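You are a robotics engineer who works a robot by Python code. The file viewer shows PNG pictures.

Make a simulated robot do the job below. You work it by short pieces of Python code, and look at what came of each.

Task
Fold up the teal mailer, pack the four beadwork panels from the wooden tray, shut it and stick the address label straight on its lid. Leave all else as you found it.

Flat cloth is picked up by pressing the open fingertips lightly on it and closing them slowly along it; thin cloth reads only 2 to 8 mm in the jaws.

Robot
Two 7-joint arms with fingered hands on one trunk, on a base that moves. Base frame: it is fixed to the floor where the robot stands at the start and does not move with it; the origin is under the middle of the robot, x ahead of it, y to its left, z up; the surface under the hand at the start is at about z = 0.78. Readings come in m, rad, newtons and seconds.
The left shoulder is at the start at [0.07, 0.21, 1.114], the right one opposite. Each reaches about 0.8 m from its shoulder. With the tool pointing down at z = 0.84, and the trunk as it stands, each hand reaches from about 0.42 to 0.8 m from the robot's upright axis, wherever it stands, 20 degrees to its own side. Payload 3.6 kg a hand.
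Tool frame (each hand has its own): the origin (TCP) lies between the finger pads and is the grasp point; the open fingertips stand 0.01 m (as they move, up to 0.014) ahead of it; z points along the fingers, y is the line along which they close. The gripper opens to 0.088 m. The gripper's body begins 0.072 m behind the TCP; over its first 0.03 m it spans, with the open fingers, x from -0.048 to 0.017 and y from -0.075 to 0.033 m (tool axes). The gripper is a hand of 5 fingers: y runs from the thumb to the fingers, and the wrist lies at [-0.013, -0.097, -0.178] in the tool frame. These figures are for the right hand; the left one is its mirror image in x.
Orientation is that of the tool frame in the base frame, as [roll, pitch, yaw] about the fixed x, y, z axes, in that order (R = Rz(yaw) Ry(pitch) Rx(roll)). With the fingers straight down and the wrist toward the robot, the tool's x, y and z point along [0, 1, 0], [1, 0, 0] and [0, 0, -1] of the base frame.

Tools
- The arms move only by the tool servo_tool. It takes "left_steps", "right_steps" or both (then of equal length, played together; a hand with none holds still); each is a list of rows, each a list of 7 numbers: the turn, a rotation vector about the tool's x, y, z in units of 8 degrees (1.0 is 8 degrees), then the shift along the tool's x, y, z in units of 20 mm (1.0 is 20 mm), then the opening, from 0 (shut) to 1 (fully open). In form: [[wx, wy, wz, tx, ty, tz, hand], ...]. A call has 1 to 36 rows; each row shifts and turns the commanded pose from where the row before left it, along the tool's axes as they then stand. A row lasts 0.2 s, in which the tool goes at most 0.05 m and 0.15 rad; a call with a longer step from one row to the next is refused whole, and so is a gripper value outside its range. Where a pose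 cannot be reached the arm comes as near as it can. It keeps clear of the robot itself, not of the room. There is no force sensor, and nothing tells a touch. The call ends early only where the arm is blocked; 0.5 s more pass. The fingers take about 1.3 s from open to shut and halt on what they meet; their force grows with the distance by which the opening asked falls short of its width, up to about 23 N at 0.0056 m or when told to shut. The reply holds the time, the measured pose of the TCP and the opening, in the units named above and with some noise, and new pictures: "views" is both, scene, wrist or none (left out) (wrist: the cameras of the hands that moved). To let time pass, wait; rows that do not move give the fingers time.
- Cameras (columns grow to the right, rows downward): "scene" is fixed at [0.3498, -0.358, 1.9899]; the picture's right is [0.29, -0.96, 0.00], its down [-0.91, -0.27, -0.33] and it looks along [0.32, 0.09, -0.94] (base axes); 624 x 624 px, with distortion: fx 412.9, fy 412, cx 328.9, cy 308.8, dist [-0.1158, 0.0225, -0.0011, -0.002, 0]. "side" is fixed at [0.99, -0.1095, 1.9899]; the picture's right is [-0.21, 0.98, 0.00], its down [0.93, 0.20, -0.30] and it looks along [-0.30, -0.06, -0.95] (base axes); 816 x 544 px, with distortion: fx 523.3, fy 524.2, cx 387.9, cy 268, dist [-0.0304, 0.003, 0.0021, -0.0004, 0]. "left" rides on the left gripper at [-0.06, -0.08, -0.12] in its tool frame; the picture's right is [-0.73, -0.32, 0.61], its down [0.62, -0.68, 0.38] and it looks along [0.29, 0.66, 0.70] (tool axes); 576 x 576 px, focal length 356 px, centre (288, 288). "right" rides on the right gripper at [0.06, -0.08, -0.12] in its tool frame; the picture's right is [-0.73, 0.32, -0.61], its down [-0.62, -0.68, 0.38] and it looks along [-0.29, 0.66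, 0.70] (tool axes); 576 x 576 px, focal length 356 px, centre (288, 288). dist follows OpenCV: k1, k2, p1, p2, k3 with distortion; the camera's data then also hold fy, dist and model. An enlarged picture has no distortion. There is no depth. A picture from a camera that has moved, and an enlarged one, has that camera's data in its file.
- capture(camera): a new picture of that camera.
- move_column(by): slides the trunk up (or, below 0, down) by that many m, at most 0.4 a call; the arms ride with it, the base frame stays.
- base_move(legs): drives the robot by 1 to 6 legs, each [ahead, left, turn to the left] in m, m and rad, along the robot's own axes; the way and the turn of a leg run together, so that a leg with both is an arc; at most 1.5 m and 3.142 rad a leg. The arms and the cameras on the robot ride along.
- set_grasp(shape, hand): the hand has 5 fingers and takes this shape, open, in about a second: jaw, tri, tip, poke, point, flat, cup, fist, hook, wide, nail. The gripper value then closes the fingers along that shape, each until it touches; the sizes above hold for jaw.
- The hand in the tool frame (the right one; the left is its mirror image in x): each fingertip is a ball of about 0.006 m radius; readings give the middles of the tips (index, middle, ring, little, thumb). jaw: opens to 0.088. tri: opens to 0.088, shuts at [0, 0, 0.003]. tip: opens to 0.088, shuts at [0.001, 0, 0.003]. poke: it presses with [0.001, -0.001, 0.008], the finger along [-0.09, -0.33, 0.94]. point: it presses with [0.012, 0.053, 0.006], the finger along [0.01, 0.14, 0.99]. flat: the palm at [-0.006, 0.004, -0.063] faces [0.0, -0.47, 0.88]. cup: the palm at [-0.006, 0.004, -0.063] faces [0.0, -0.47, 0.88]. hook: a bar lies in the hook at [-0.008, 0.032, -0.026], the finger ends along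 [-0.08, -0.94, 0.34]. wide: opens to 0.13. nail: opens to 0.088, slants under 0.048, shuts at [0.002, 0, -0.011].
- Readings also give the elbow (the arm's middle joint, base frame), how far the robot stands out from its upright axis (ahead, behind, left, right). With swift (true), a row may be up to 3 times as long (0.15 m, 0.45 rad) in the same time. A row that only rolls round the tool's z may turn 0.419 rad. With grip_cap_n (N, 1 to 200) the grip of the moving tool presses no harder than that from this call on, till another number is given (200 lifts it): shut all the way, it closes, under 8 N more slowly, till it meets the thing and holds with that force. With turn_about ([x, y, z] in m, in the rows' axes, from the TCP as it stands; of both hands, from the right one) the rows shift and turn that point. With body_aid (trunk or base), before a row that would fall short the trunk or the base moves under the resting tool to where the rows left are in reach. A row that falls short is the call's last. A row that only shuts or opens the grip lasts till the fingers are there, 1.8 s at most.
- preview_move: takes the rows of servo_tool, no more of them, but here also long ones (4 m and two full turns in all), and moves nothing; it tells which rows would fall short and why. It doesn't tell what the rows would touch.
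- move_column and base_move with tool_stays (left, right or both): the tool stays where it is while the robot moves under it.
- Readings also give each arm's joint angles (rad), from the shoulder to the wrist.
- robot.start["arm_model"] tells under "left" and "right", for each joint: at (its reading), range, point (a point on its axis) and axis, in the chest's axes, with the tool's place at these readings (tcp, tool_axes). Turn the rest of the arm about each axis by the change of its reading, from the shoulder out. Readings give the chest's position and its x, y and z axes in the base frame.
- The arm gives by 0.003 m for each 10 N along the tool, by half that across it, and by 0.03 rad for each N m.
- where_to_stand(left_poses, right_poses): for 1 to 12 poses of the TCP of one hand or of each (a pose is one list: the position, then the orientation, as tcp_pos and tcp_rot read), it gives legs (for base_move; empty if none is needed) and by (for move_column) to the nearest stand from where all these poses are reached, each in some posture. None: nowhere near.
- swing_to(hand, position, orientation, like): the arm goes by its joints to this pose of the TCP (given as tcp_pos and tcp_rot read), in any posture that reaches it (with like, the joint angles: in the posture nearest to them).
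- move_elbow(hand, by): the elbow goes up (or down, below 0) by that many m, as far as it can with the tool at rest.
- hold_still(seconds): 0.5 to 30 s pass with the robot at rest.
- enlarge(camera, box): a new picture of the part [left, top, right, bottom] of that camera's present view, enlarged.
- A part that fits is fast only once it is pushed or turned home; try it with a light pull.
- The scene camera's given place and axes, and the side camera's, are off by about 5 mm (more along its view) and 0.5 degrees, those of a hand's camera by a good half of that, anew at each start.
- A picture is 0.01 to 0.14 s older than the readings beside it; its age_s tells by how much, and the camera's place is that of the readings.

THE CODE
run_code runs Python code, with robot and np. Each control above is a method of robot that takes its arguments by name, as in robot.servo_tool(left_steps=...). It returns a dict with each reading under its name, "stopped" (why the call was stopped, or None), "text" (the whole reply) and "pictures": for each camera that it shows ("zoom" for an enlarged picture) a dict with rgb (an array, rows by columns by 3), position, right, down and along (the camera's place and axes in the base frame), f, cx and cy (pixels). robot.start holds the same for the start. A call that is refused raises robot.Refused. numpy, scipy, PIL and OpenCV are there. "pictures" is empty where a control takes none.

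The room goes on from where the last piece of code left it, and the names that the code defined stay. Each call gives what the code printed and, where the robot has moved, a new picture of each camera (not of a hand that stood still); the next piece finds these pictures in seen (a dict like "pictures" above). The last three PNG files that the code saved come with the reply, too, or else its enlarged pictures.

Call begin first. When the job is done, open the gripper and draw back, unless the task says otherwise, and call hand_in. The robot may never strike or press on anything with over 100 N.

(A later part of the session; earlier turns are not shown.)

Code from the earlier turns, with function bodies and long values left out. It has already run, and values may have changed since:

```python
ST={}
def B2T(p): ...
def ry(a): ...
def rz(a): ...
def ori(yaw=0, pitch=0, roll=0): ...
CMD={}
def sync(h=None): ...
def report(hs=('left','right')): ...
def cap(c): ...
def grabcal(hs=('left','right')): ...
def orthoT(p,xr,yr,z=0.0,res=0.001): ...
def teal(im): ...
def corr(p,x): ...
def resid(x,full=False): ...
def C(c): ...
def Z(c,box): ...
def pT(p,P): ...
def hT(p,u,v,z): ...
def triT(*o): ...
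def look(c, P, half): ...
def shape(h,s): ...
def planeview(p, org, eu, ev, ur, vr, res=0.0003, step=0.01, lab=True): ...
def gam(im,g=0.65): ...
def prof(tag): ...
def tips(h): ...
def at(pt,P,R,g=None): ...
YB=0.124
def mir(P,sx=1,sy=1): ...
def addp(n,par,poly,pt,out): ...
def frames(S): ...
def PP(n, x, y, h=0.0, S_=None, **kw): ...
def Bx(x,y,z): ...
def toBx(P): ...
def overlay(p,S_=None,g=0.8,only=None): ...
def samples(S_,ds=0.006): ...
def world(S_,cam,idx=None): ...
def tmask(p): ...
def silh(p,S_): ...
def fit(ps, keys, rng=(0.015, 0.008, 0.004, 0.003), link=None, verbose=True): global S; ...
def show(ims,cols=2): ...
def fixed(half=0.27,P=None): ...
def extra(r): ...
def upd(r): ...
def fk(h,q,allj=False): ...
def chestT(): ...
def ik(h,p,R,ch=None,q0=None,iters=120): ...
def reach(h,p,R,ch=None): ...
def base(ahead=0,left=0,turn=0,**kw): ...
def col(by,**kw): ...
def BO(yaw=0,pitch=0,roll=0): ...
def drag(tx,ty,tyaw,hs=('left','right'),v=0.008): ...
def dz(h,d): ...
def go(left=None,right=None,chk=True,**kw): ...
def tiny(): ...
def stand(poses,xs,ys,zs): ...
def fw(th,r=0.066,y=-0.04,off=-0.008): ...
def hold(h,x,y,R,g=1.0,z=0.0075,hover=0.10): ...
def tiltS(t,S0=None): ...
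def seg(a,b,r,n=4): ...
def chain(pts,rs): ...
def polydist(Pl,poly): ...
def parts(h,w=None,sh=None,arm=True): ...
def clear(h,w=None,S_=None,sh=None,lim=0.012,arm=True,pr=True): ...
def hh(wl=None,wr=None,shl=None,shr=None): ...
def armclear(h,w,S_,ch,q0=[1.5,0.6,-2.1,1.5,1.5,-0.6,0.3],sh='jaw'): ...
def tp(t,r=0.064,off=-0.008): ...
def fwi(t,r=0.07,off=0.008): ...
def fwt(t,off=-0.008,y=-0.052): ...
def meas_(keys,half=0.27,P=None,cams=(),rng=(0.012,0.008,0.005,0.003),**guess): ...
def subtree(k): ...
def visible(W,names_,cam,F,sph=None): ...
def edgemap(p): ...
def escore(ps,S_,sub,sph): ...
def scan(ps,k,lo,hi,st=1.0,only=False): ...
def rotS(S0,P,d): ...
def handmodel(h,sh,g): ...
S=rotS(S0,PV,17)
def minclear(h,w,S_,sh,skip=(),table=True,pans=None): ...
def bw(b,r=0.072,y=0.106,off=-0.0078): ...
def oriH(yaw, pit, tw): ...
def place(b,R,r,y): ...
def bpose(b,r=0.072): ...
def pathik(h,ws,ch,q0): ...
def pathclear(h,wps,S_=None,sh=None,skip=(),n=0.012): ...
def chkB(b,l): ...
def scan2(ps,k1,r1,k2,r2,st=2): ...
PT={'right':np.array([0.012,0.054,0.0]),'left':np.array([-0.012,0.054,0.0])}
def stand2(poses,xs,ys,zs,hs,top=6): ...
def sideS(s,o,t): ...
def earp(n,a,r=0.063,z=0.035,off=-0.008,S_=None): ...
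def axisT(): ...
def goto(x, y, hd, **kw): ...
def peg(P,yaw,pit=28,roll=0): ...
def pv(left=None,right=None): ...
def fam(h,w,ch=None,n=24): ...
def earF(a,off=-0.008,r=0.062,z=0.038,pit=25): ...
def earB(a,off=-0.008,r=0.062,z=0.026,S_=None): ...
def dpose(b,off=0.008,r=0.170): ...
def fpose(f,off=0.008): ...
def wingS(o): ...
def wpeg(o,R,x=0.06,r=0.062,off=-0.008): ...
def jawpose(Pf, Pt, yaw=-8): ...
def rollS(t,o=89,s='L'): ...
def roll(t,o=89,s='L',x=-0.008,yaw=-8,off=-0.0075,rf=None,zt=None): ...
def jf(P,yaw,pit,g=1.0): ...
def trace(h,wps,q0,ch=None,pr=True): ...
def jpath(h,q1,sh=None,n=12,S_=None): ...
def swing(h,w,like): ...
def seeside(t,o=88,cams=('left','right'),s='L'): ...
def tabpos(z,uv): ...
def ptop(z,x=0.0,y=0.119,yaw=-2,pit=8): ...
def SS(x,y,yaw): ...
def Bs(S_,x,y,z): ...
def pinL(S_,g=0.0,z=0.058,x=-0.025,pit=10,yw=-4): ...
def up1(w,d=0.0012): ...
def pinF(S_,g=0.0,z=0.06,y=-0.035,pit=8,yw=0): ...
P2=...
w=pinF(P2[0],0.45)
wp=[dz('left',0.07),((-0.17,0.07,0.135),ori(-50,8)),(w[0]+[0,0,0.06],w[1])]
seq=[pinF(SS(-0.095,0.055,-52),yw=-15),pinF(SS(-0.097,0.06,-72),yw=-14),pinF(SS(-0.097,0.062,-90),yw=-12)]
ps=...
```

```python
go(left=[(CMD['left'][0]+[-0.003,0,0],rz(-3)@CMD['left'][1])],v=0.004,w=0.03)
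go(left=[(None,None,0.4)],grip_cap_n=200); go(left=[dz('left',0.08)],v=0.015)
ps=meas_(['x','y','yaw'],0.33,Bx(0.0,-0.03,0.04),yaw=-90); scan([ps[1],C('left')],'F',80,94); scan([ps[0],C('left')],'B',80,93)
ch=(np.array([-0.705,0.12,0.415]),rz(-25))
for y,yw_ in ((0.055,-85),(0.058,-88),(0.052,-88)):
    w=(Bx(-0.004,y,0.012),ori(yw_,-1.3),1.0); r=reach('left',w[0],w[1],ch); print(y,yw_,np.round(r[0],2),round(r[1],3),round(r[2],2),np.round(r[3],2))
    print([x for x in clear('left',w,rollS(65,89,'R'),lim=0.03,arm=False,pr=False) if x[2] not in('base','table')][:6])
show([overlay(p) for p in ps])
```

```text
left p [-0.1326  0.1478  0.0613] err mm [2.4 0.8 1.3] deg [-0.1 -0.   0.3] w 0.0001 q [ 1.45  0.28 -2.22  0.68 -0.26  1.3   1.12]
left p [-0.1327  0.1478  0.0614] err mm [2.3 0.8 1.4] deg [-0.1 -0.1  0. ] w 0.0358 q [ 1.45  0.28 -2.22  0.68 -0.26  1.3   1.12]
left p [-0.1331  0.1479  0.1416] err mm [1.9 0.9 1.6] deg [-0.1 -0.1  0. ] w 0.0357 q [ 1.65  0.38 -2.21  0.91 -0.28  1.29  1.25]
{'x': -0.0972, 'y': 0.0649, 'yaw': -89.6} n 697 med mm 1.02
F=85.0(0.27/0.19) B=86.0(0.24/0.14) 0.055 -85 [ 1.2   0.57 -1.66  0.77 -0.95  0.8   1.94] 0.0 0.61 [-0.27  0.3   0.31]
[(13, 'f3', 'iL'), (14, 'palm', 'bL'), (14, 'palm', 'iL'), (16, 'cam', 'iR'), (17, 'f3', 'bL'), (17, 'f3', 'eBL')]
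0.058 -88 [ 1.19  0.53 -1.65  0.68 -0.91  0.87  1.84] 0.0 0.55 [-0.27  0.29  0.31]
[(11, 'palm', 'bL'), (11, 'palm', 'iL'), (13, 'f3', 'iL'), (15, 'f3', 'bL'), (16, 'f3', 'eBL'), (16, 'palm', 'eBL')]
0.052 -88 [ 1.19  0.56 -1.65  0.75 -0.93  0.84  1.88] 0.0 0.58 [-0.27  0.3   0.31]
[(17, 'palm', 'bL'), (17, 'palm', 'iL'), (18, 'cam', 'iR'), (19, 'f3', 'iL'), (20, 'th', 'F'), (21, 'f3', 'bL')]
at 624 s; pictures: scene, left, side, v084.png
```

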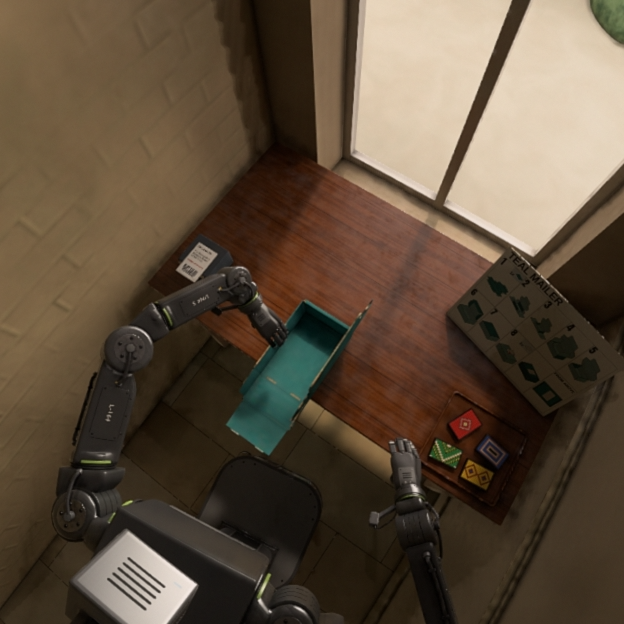

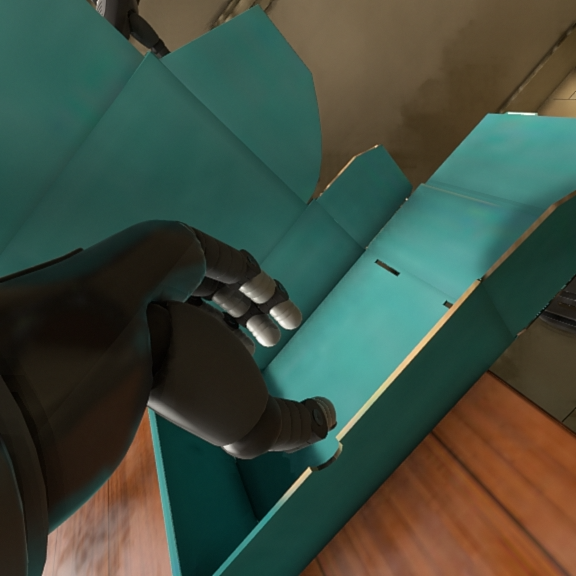

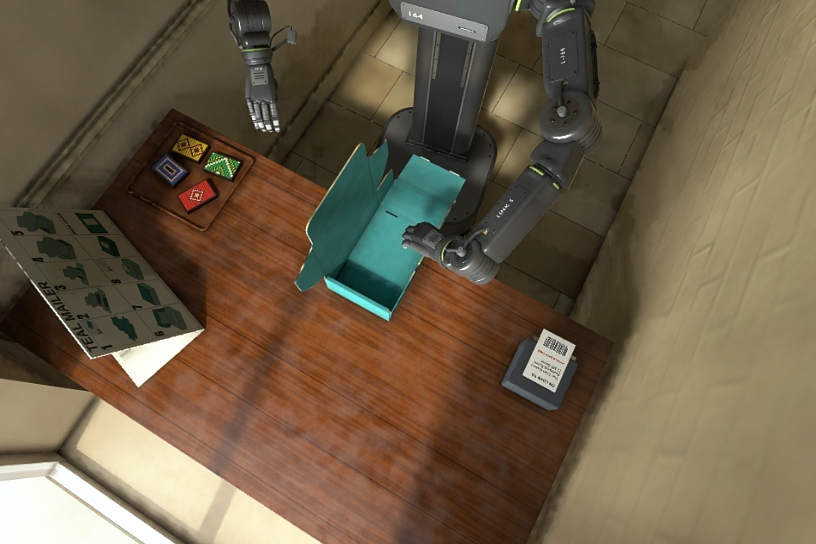

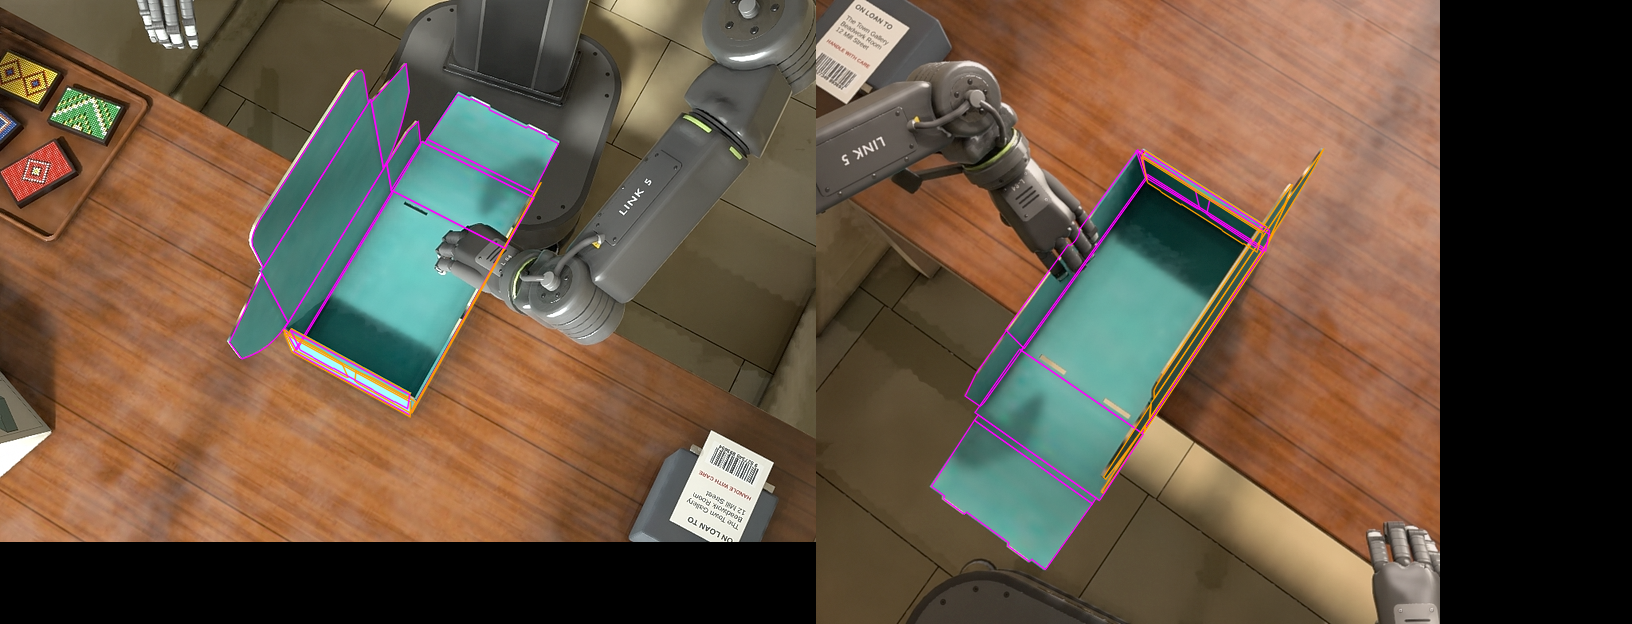

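```python
goto(-0.71,0.12,-25,tool_stays='both'); sync(); report(); print(B2T(ST['right_elbow']),B2T(ST['left_elbow']))
ps=meas_(['x','y','yaw'],0.33,Bx(0.0,-0.03,0.04))
whold=(Bx(-0.004,0.053,0.012),ori(-87,-1.3),1.0)
wp=[(whold[0]+[-0.01,0.02,0.14],whold[1],1.0),(whold[0]+[0,0.008,0.10],),(whold[0]+[0,0.004,0.05],),(whold[0]+[0,0,0.018],)]
pathclear('left',wp); pv(left=wp+[(whold[0]+[0,0,-0.008],)])
tiny()
```

```text
[] None chest [-0.7093  0.1174  0.4225]
axis (array([-0.7147,  0.1171]), np.float64(-24.86636830867773))
left p [-0.1346  0.1481  0.1417] err mm [0. 0. 0.] deg [0. 0. 0.] w 0.0357 q [ 1.82  1.   -2.34  1.48 -0.4   0.83  1.51]
right p [-0.2209 -0.2826  0.1982] err mm [0. 0. 0.] deg [0. 0. 0.] w 0.0635 q [ 1.44  0.8  -1.59  1.38  2.05 -0.72 -0.74]
[-0.6149 -0.3796  0.3938] [-0.291   0.4248  0.4515]
{'x': -0.0971, 'y': 0.0647, 'yaw': -89.6} n 749 med mm 1.00
left min clear 16.7 mm f0 base at 21 / 21
8 rows: every row is in reach
at 630 s; pictures: scene, side, t085.png
```

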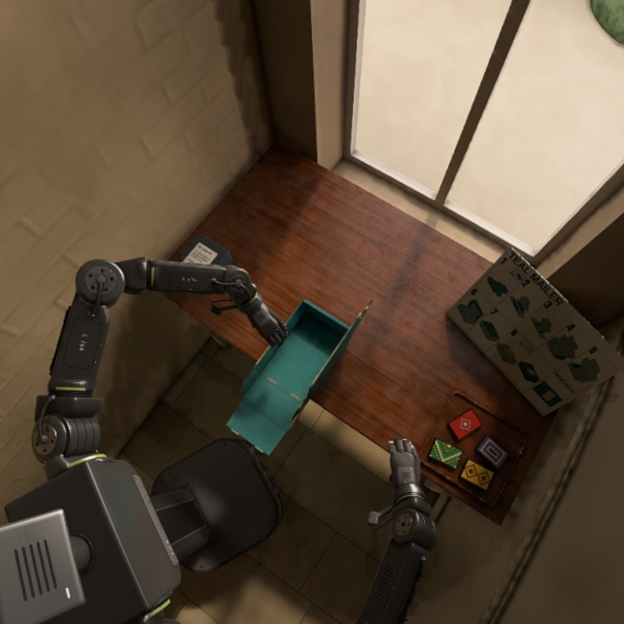

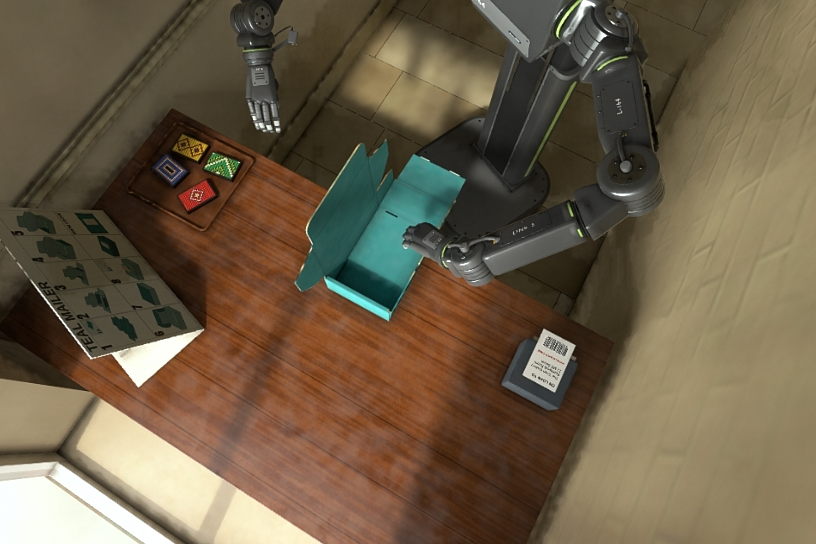

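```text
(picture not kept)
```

```python
go(left=wp,v=0.02); upd(robot.hold_still(seconds=0.5)); sync('left')
go(left=[(whold[0]+[0,0,0.018],whold[1]),(whold[0]+[0,0,-0.008],)],v=0.005); print(tips('left'))
shape('right','point')
def pegR(P,yaw,pit=28,roll=0): return at(PT['right'],P,ori(yaw,pit,roll),1.0)
def earFR(a,off=-0.008,r=0.062,z=0.032,pit=25,S_=None):
    yw=np.interp(a,[0,45,90,135],[18,18,18,20]); return pegR(earp('eFR',a,r,z,off,S_),yw,pit)
def earBR(a,off=-0.008,r=0.062,z=0.026,S_=None):
    yw=np.interp(a,[0,45,90,135],[35,25,8,-12]); return pegR(earp('eBR',a,r,z,off,S_),yw,24)
S.update(eFR=0,eBR=0)
m=[pegR((-0.30,-0.18,0.16),28,22),pegR((-0.335,-0.05,0.14),25,25),pegR((-0.32,0.06,0.12),24,25)]
p0=earFR(0,-0.030)
wq=[(p0[0]+[-0.0,-0.03,0.085],p0[1]),(p0[0]+[-0.005,0.005,0.075],),(p0[0]+[-0.005,0.003,0.03],),p0]
pathclear('right',m+wq); pv(right=m+wq+[earFR(a) for a in (0,45,90,125)])
tiny()
```

```text
left p [-0.0423  0.0684  0.0293] err mm [ 1.8 -0.7 -0.7] deg [0.  0.1 0. ] w 0.0871 q [ 1.4   0.56 -2.08  0.82 -0.52  0.74  1.8 ]
left p [-0.0453  0.0702  0.0122] err mm [-1.2  1.1  8.2] deg [-1.  -0.4  0.1] w 0.086 q [ 1.33  0.54 -2.04  0.75 -0.5   0.74  1.73]
[[-0.0471  0.0221  0.009 ]
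 [-0.0338  0.0208  0.0095]
 [-0.0197  0.0222  0.0123]
 [-0.0065  0.0238  0.0276]
 [-0.0485  0.1204  0.0115]]
right point 0.0 [[0.0125, 0.0574, -0.0018], [-0.0089, -0.0071, -0.0429], [-0.0204, -0.0093, -0.0482], [-0.0303, -0.008, -0.0502], [0.0149, 0.0282, -0.022]]
right min clear 5.7 mm f1 eFR at 55 / 55
24 rows: every row is in reach
at 637 s; pictures: scene, right, left, side, t086.png
```

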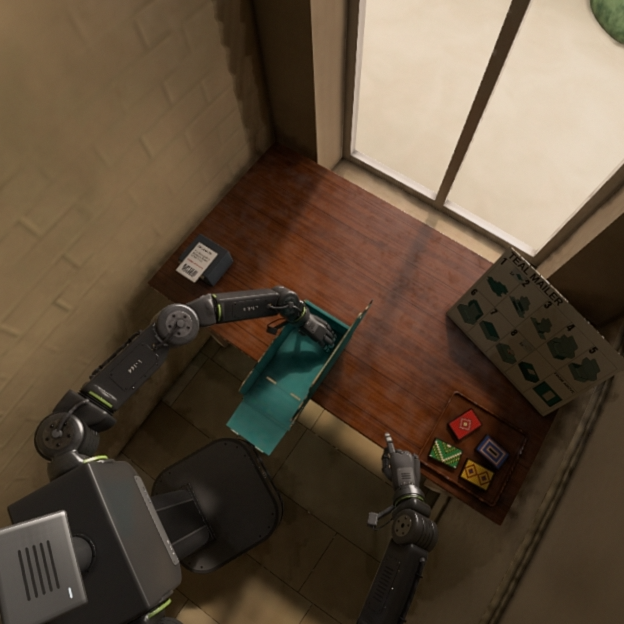

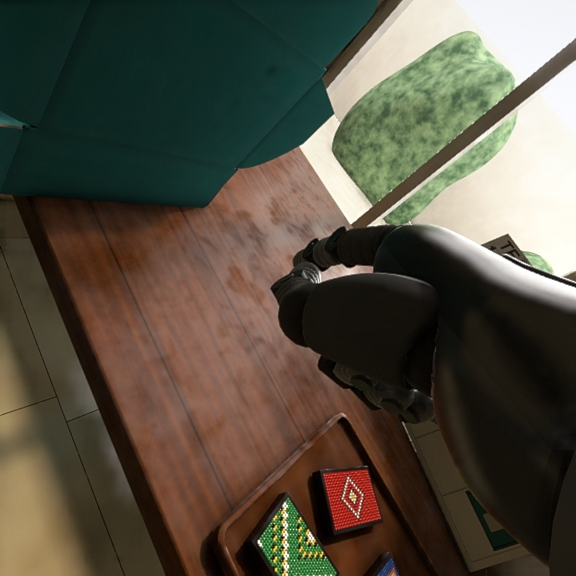

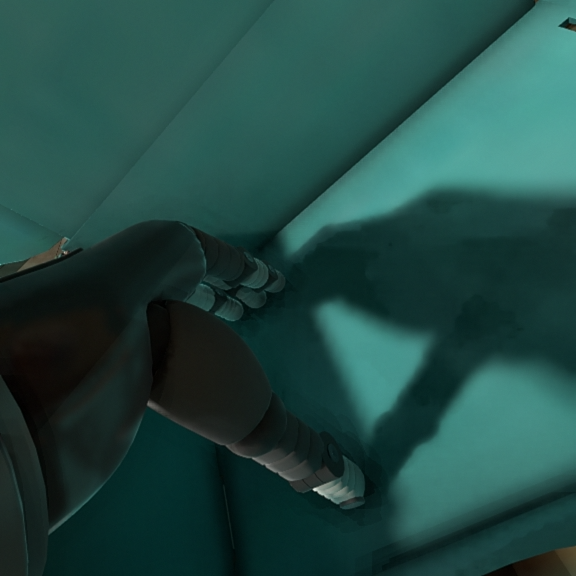

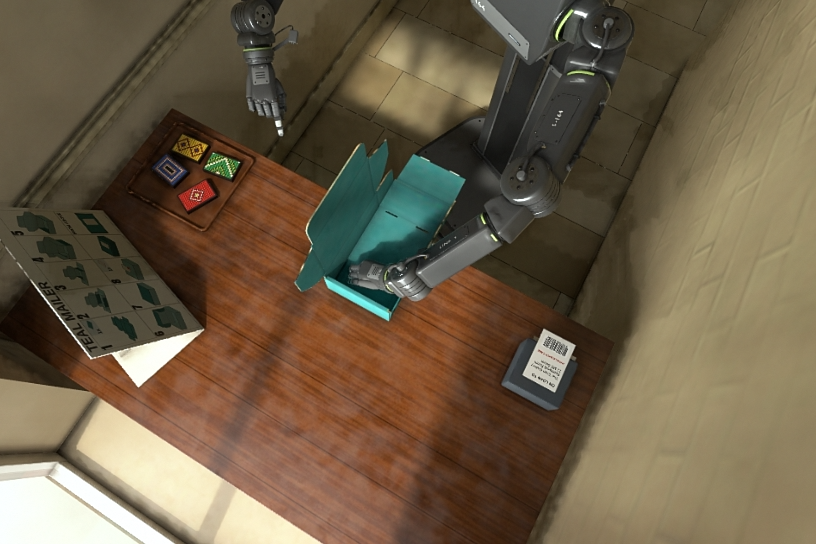

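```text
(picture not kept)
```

```python
go(right=m,v=0.03); print(B2T(ST['right_elbow'])); sync('right'); go(right=wq,v=0.02)
S2={**S,'F':90}
go(right=[earFR(0,-0.016)]+[earFR(a,S_=S2) for a in (10,25,40,55,68,82,95)],v=0.008)
Pn=Bx(0,-0.10,0.04)
ps=fixed(0.2,Pn)+[C('right')]; S['eFR']=90; scan2(ps[1:],'F',(84,94),'eFR',(76,104))
show([overlay(p) for p in ps])
```

```text
right p [-0.3582  0.0284  0.0965] err mm [ 1.6 -0.7 -0.7] deg [-0.  -0.2  0.2] w 0.0 q [ 0.55  0.57 -1.35  2.24 -0.04 -0.9   0.82]
[-0.6653 -0.2919  0.1851]
right p [-0.3241  0.1516  0.008 ] err mm [-0.9  0.6  0.1] deg [-0.1  0.  -0.1] w 0.0 q [ 0.39  0.11 -1.46  1.73 -0.44 -0.91  1.  ]
right p [-0.2639  0.0566  0.0108] err mm [-0.9  0.5  0.1] deg [-0.1  0.2 -0.1] w 0.0809 q [ 0.56  0.27 -1.37  1.69 -0.21 -0.72  0.96]
[(0.3, 88.0, 96.0), (0.3, 86.0, 94.0), (0.3, 88.0, 94.0)]
at 648 s; pictures: scene, right, side, v087.png
```

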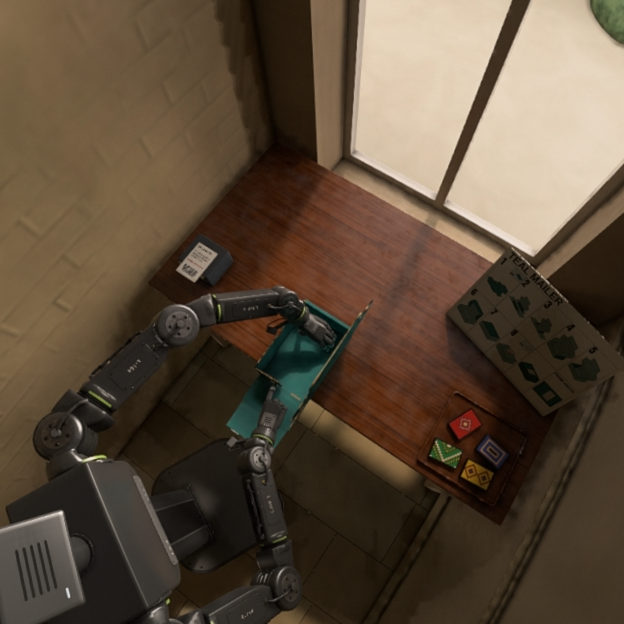

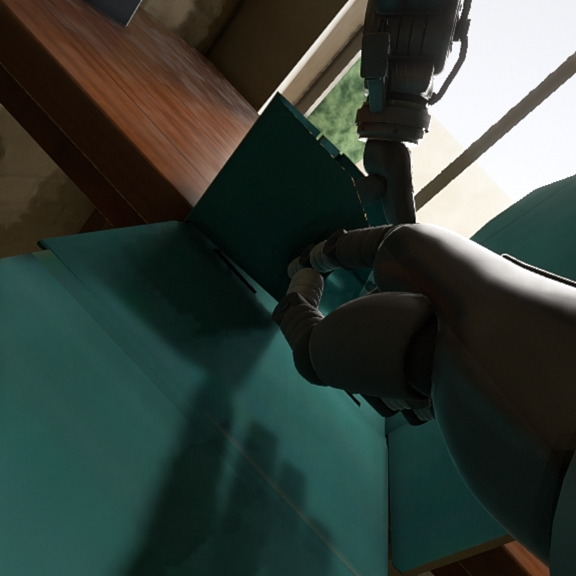

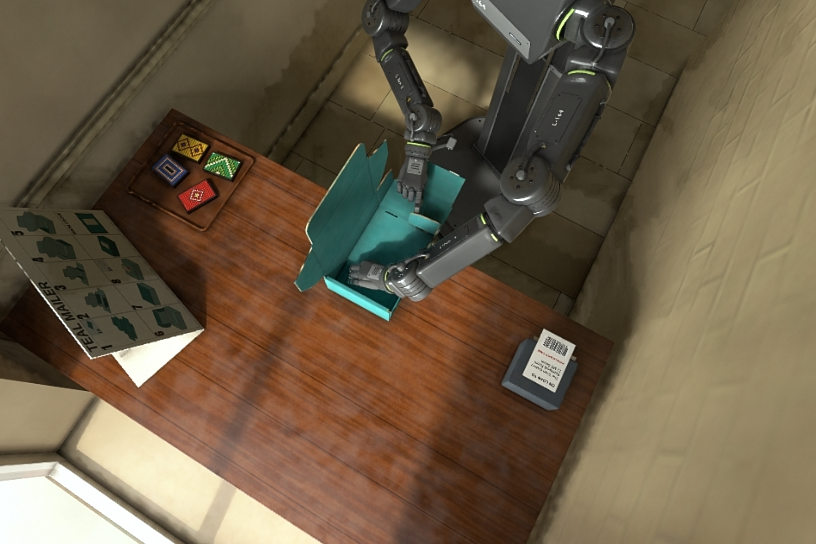

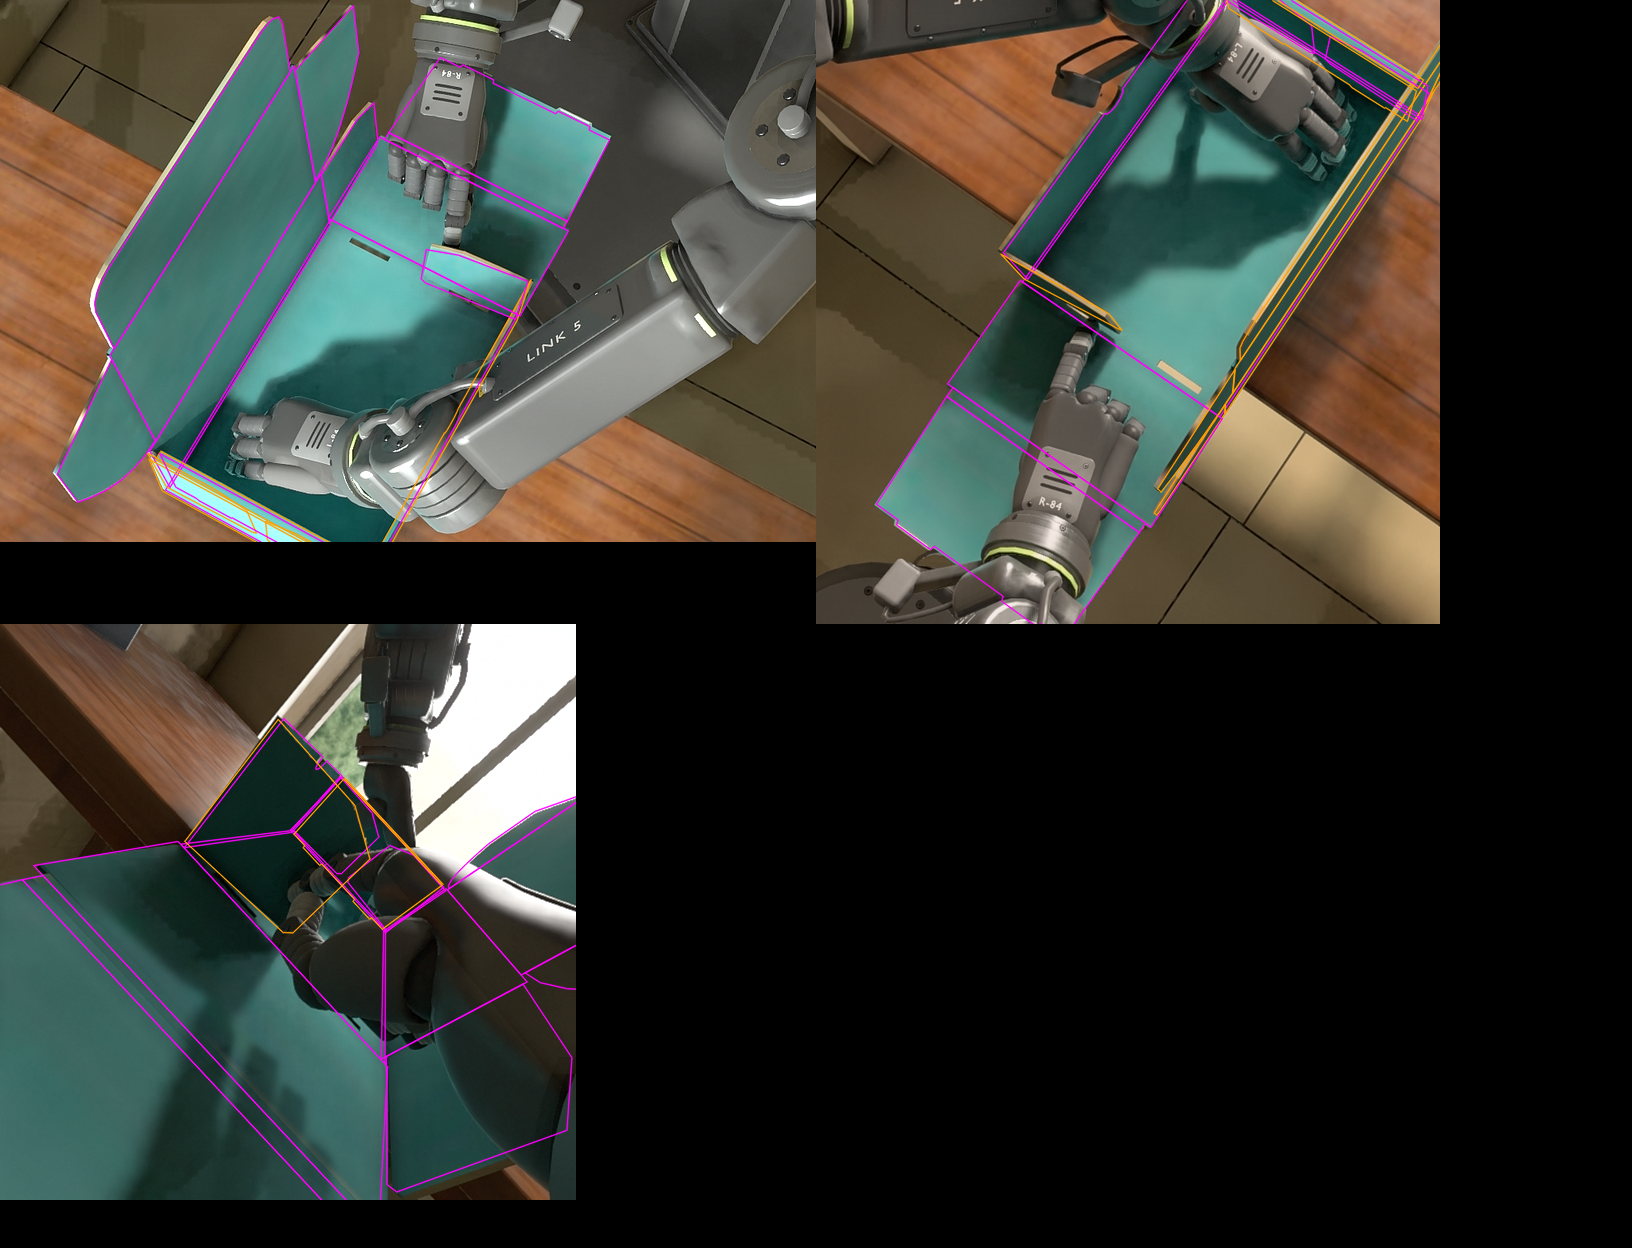

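```python
S['F']=87.5
go(right=[earFR(a) for a in (108,118,124)],v=0.008)
go(right=[earFR(a,z=0.034,off=o) for a,o in ((110,-0.008),(90,-0.012))]+[pegR((-0.287,0.075,0.05),18,25),pegR((-0.322,0.05,0.06),22,25)],v=0.012)
ps=fixed(0.2,Pn)+[C('right')]; scan(ps,'eFR',60,110)
p0=earBR(0,-0.022)
wp=[pegR((-0.337,0.0,0.05),28,25),(p0[0]+[-0.05,0,0.01],p0[1]),p0]
pathclear('right',wp)
S2={**S,'B':89}
arc=[earBR(0,-0.009)]+[earBR(a,S_=S2) for a in (10,25,40,55,70,85,95)]
if pv(right=wp+arc+[earBR(a,S_=S2) for a in (110,125)]):
    go(right=wp,v=0.02); go(right=arc,v=0.008)
    ps=fixed(0.2,Pn)+[C('right')]; S['eBR']=92; scan([ps[0]],'B',82,94); scan(ps,'eBR',76,104)
    show([overlay(p) for p in ps])
```

```text
right p [-0.2338  0.0634  0.0125] err mm [-1.9 -0.1 -0.6] deg [-0.1  0.1 -0.5] w 0.0001 q [ 0.64  0.2  -1.39  1.57 -0.14 -0.67  0.96]
right p [-0.3642  0.0217  0.0375] err mm [-1.3  1.1  0.3] deg [ 0.2 -0.1 -0.3] w 0.0001 q [ 0.48  0.58 -1.41  2.11 -0.25 -0.78  0.96]
eFR=81.0(0.32/0.18) right min clear 14.1 mm f0 eBR at 14 / 15
16 rows: every row is in reach
right p [-0.3144 -0.0794  0.005 ] err mm [-2.1  0.6  1.1] deg [ 0.2  0.  -0.4] w 0.0001 q [ 0.86  0.73 -1.63  1.78  0.11 -0.19  0.87]
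right p [-0.2689  0.0275  0.0065] err mm [-1.   0.1 -0.1] deg [ 0.3  0.2 -0.3] w 0.0001 q [ 0.47  0.27 -1.31  1.72 -0.35 -0.9   1.07]
B=86.0(0.26/0.12) eBR=94.0(0.29/0.18)
at 660 s; pictures: scene, right, side, v088.png
```

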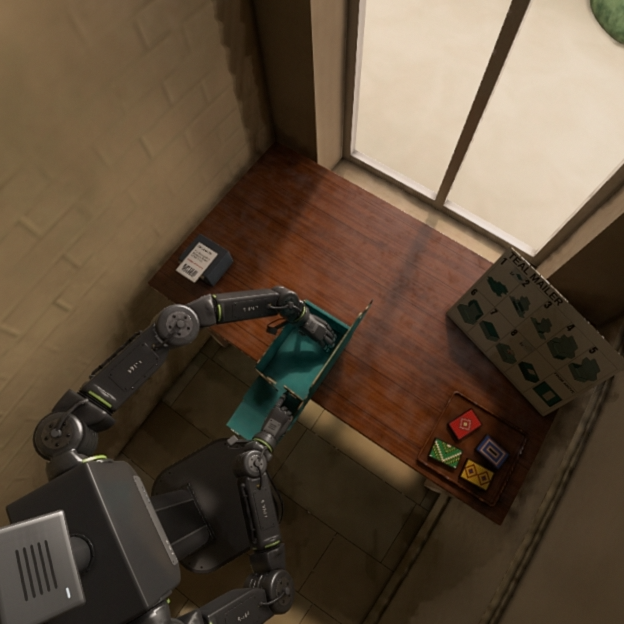

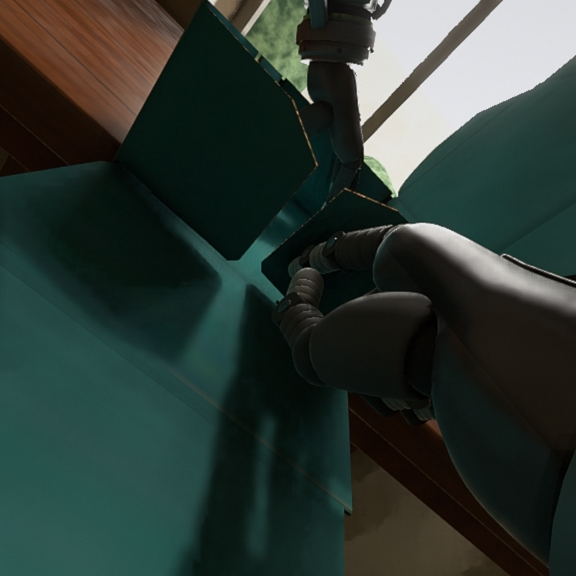

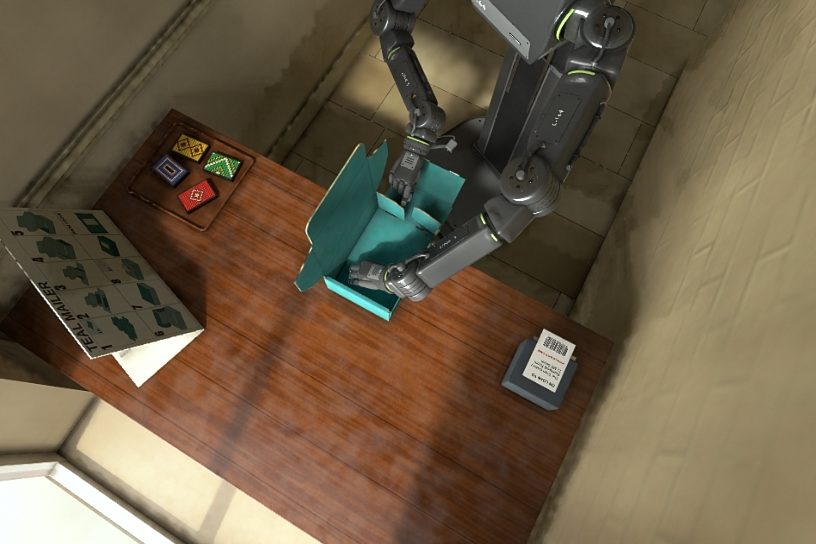

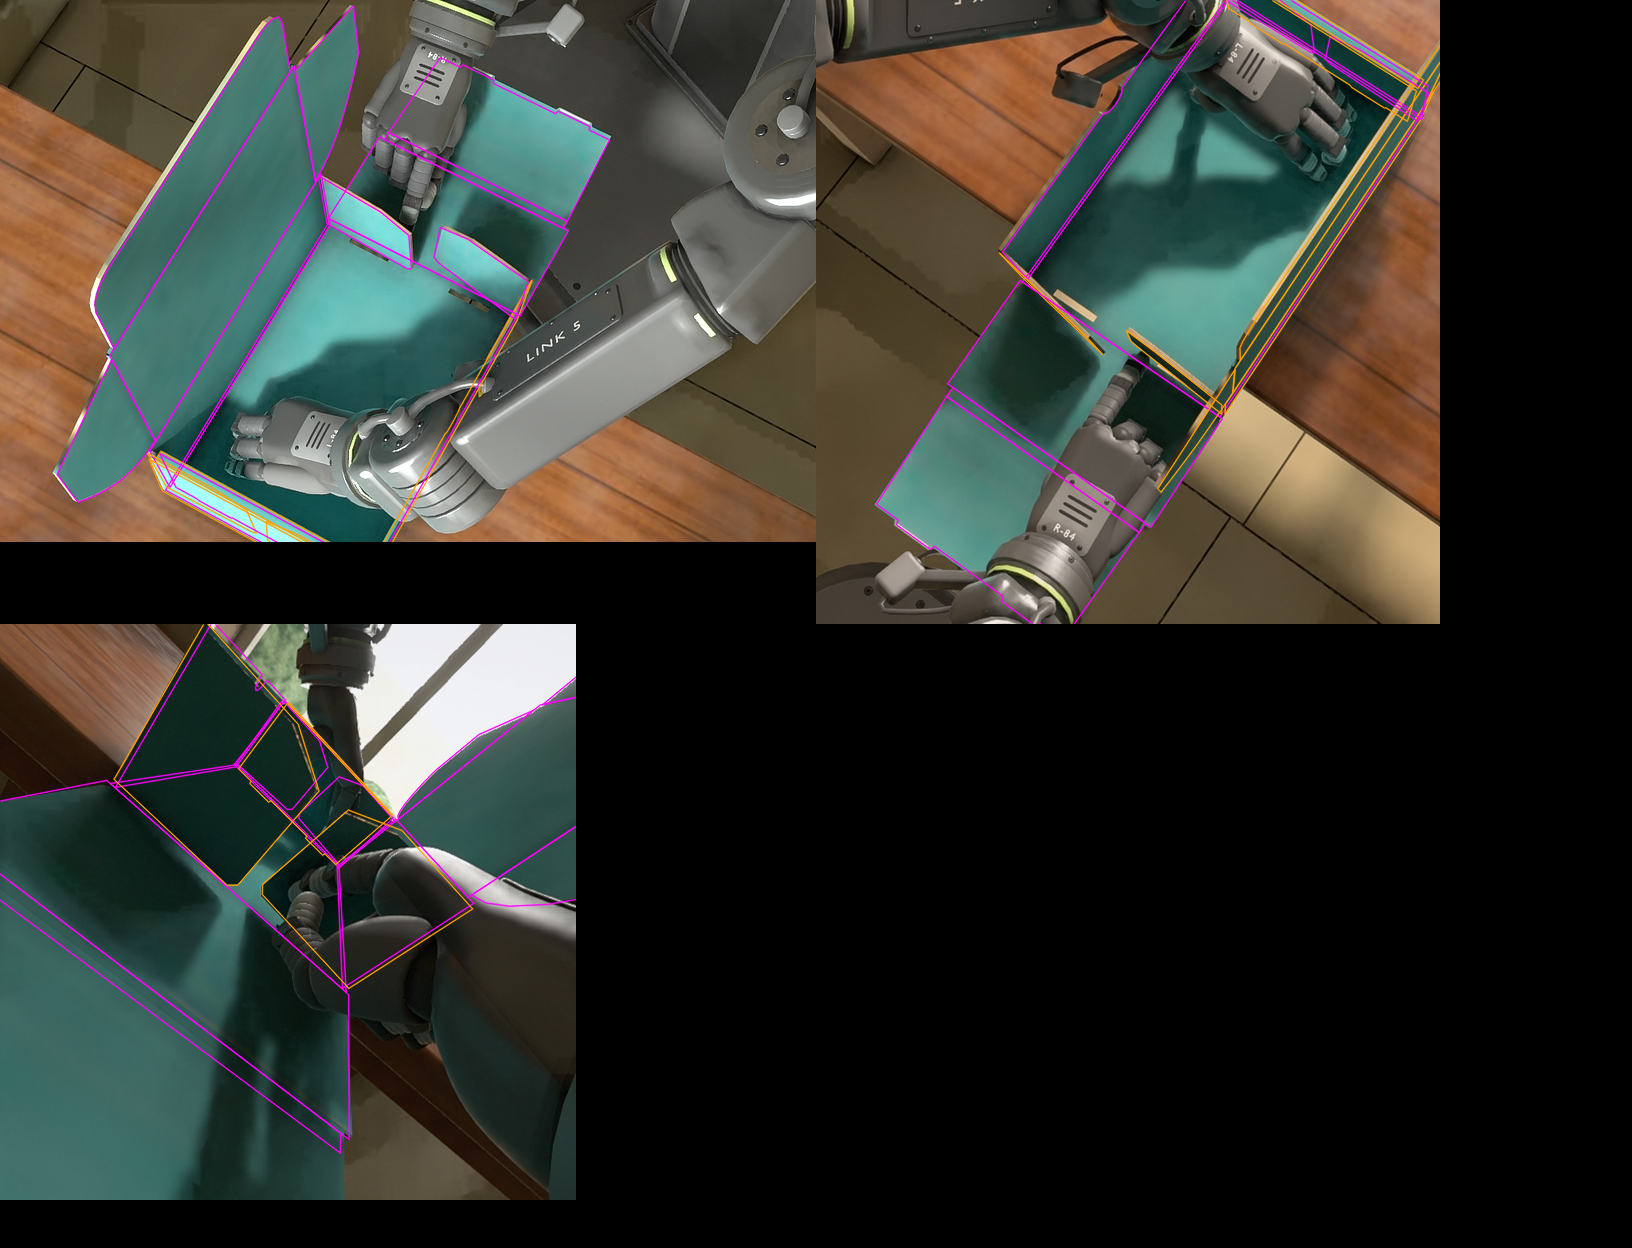

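```python
go(right=[earBR(a,z=0.03) for a in (108,118,124)],v=0.008)
go(right=[earBR(a,z=0.032,off=o) for a,o in ((110,-0.008),(90,-0.012))]+[pegR((-0.287,0.05,0.045),12,25),pegR((-0.332,0.03,0.06),25,25)],v=0.012)
ps=fixed(0.2,Pn)+[C('right')]; scan(ps,'eBR',60,110); scan(ps,'eFR',60,110); scan(ps,'oR',-10,3)
def wingSR(o): return {**S,'oR':o,'eFR':max(81,o),'eBR':max(83,o)}
def wpegR(o,R,x=0.06,r=0.062,off=-0.008): return at(PT['right'],PP('oR',x,-(YB+r),off,S_=wingSR(o)),R,1.0)
RWR=ry(-16)@ori(-5,0,80)
w0=wpegR(-5,RWR,off=-0.024); w00=wpegR(-5,RWR,x=0.115,off=-0.024)
wp=[pegR((-0.335,-0.03,0.075),35,22),at(PT['right'],(-0.312,-0.09,0.06),ori(20,10,45),1.0),at(PT['right'],(-0.292,-0.075,0.0),RWR,1.0),w00,w0]
pathclear('right',wp)
arc=[wpegR(o,RWR) for o in (-4,10,25,40,55,65,75,84,90)]
pv(right=wp+arc)
show([overlay(p) for p in ps])
```

```text
right p [-0.2395  0.0303  0.0132] err mm [ 0.3 -0.  -0.2] deg [ 0.3  0.  -0.4] w 0.0807 q [ 0.46  0.11 -1.25  1.6  -0.47 -1.08  1.17]
right p [-0.3728 -0.0019  0.037 ] err mm [-1.5 -0.3 -0.2] deg [ 0.1  0.1 -0.4] w 0.0807 q [ 0.52  0.68 -1.44  2.13 -0.2  -0.68  0.96]
eBR=80.0(0.31/0.17) eFR=81.0(0.31/0.17) oR=-1.0(0.25/0.18) right min clear 18.6 mm f0 oR at 35 / 35
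25 rows: every row is in reach
at 665 s; pictures: scene, right, side, v089.png
```

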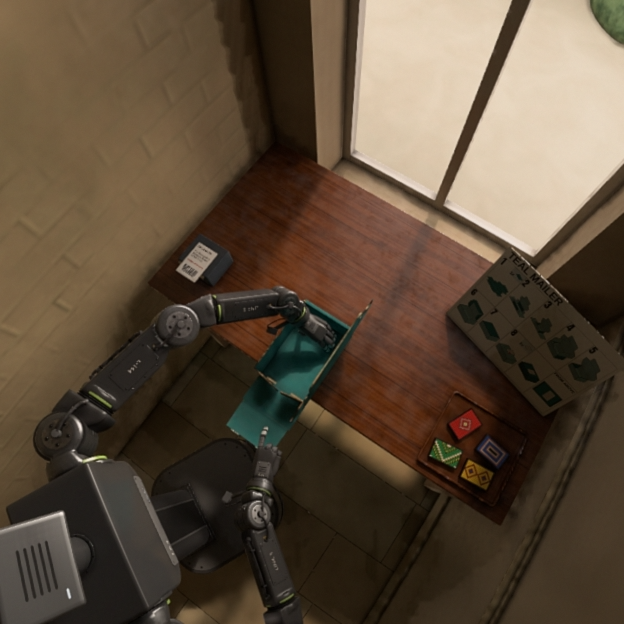

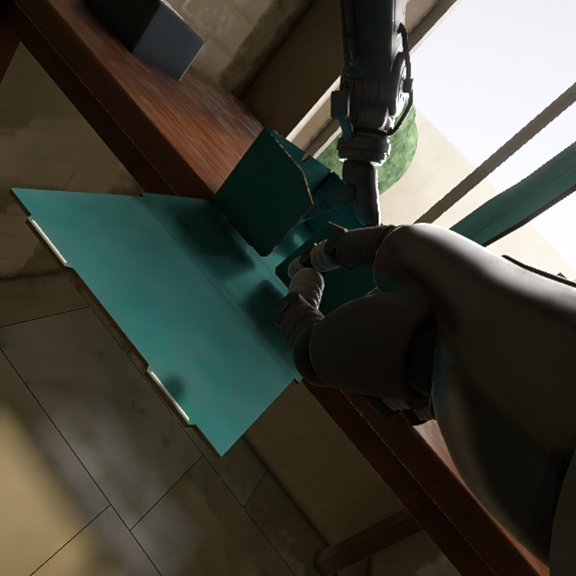

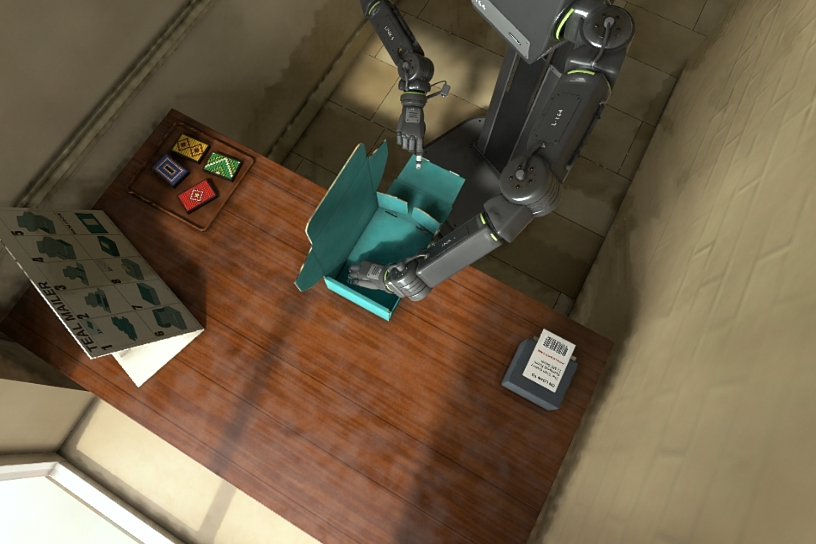

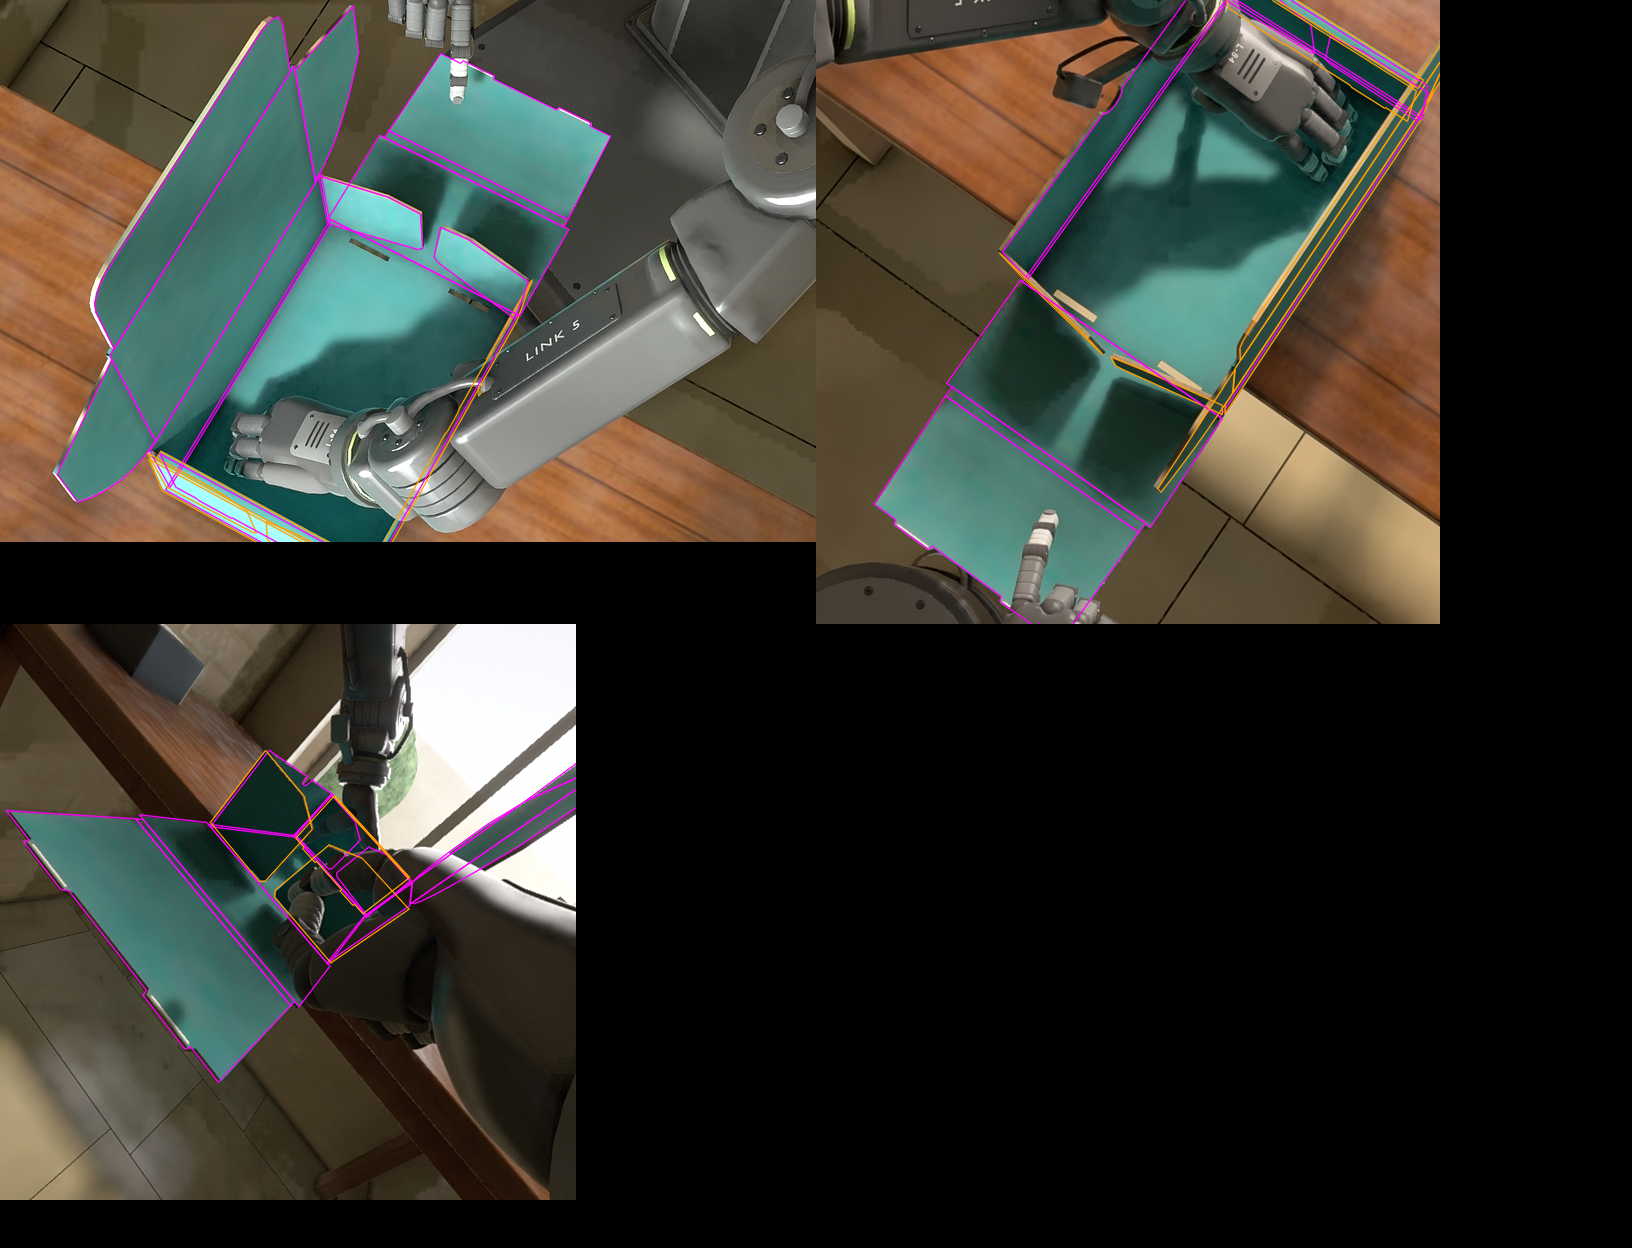

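```python
for S_ in (wingSR(60),wingSR(90),rollS(30,89,'R'),rollS(65,89,'R')):
    print([x for x in clear('left',None,S_,lim=0.05,pr=False) if x[2] in('iR','oR','bR')][:3])
go(right=wp[:-1],v=0.025); sync('right'); go(right=[w00,w0],v=0.012)
go(right=arc[:5],v=0.008); go(right=arc[5:],v=0.006)
ps=fixed(0.22,Bx(0.0,-0.10,0.06))+[C('right')]; S.update(oR=88,eFR=89,eBR=89); scan(ps,'oR',75,95); scan(ps,'iR',-10,15)
show([overlay(p) for p in ps])
```

```text
[]
[]
[]
[(16, 'cam', 'iR')]
right p [-0.3299 -0.0489 -0.0544] err mm [-1.4  0.1 -0.3] deg [ 0.1 -0.  -0.1] w 0.0807 q [ 0.75  0.3  -2.06  0.76  0.84  1.14  1.51]
right p [-0.3276  0.0065 -0.054 ] err mm [1.4 0.6 0.1] deg [ 0.   0.1 -0.2] w 0.0807 q [ 0.72  0.25 -2.01  0.85  0.86  1.02  1.41]
right p [-0.3108  0.0064  0.022 ] err mm [0.6 0.3 0.5] deg [-0.   0.3 -0.2] w 0.0001 q [ 0.88  0.42 -1.97  1.27  0.95  0.81  1.3 ]
right p [-0.2765  0.0067  0.037 ] err mm [ 0.8  0.3 -0.3] deg [ 0.   0.2 -0.3] w 0.0806 q [ 0.95  0.36 -1.99  1.2   0.97  0.81  1.37]
oR=90.0(0.26/0.17) iR=-2.0(0.30/0.17)
at 677 s; pictures: scene, right, side, v090.png
```

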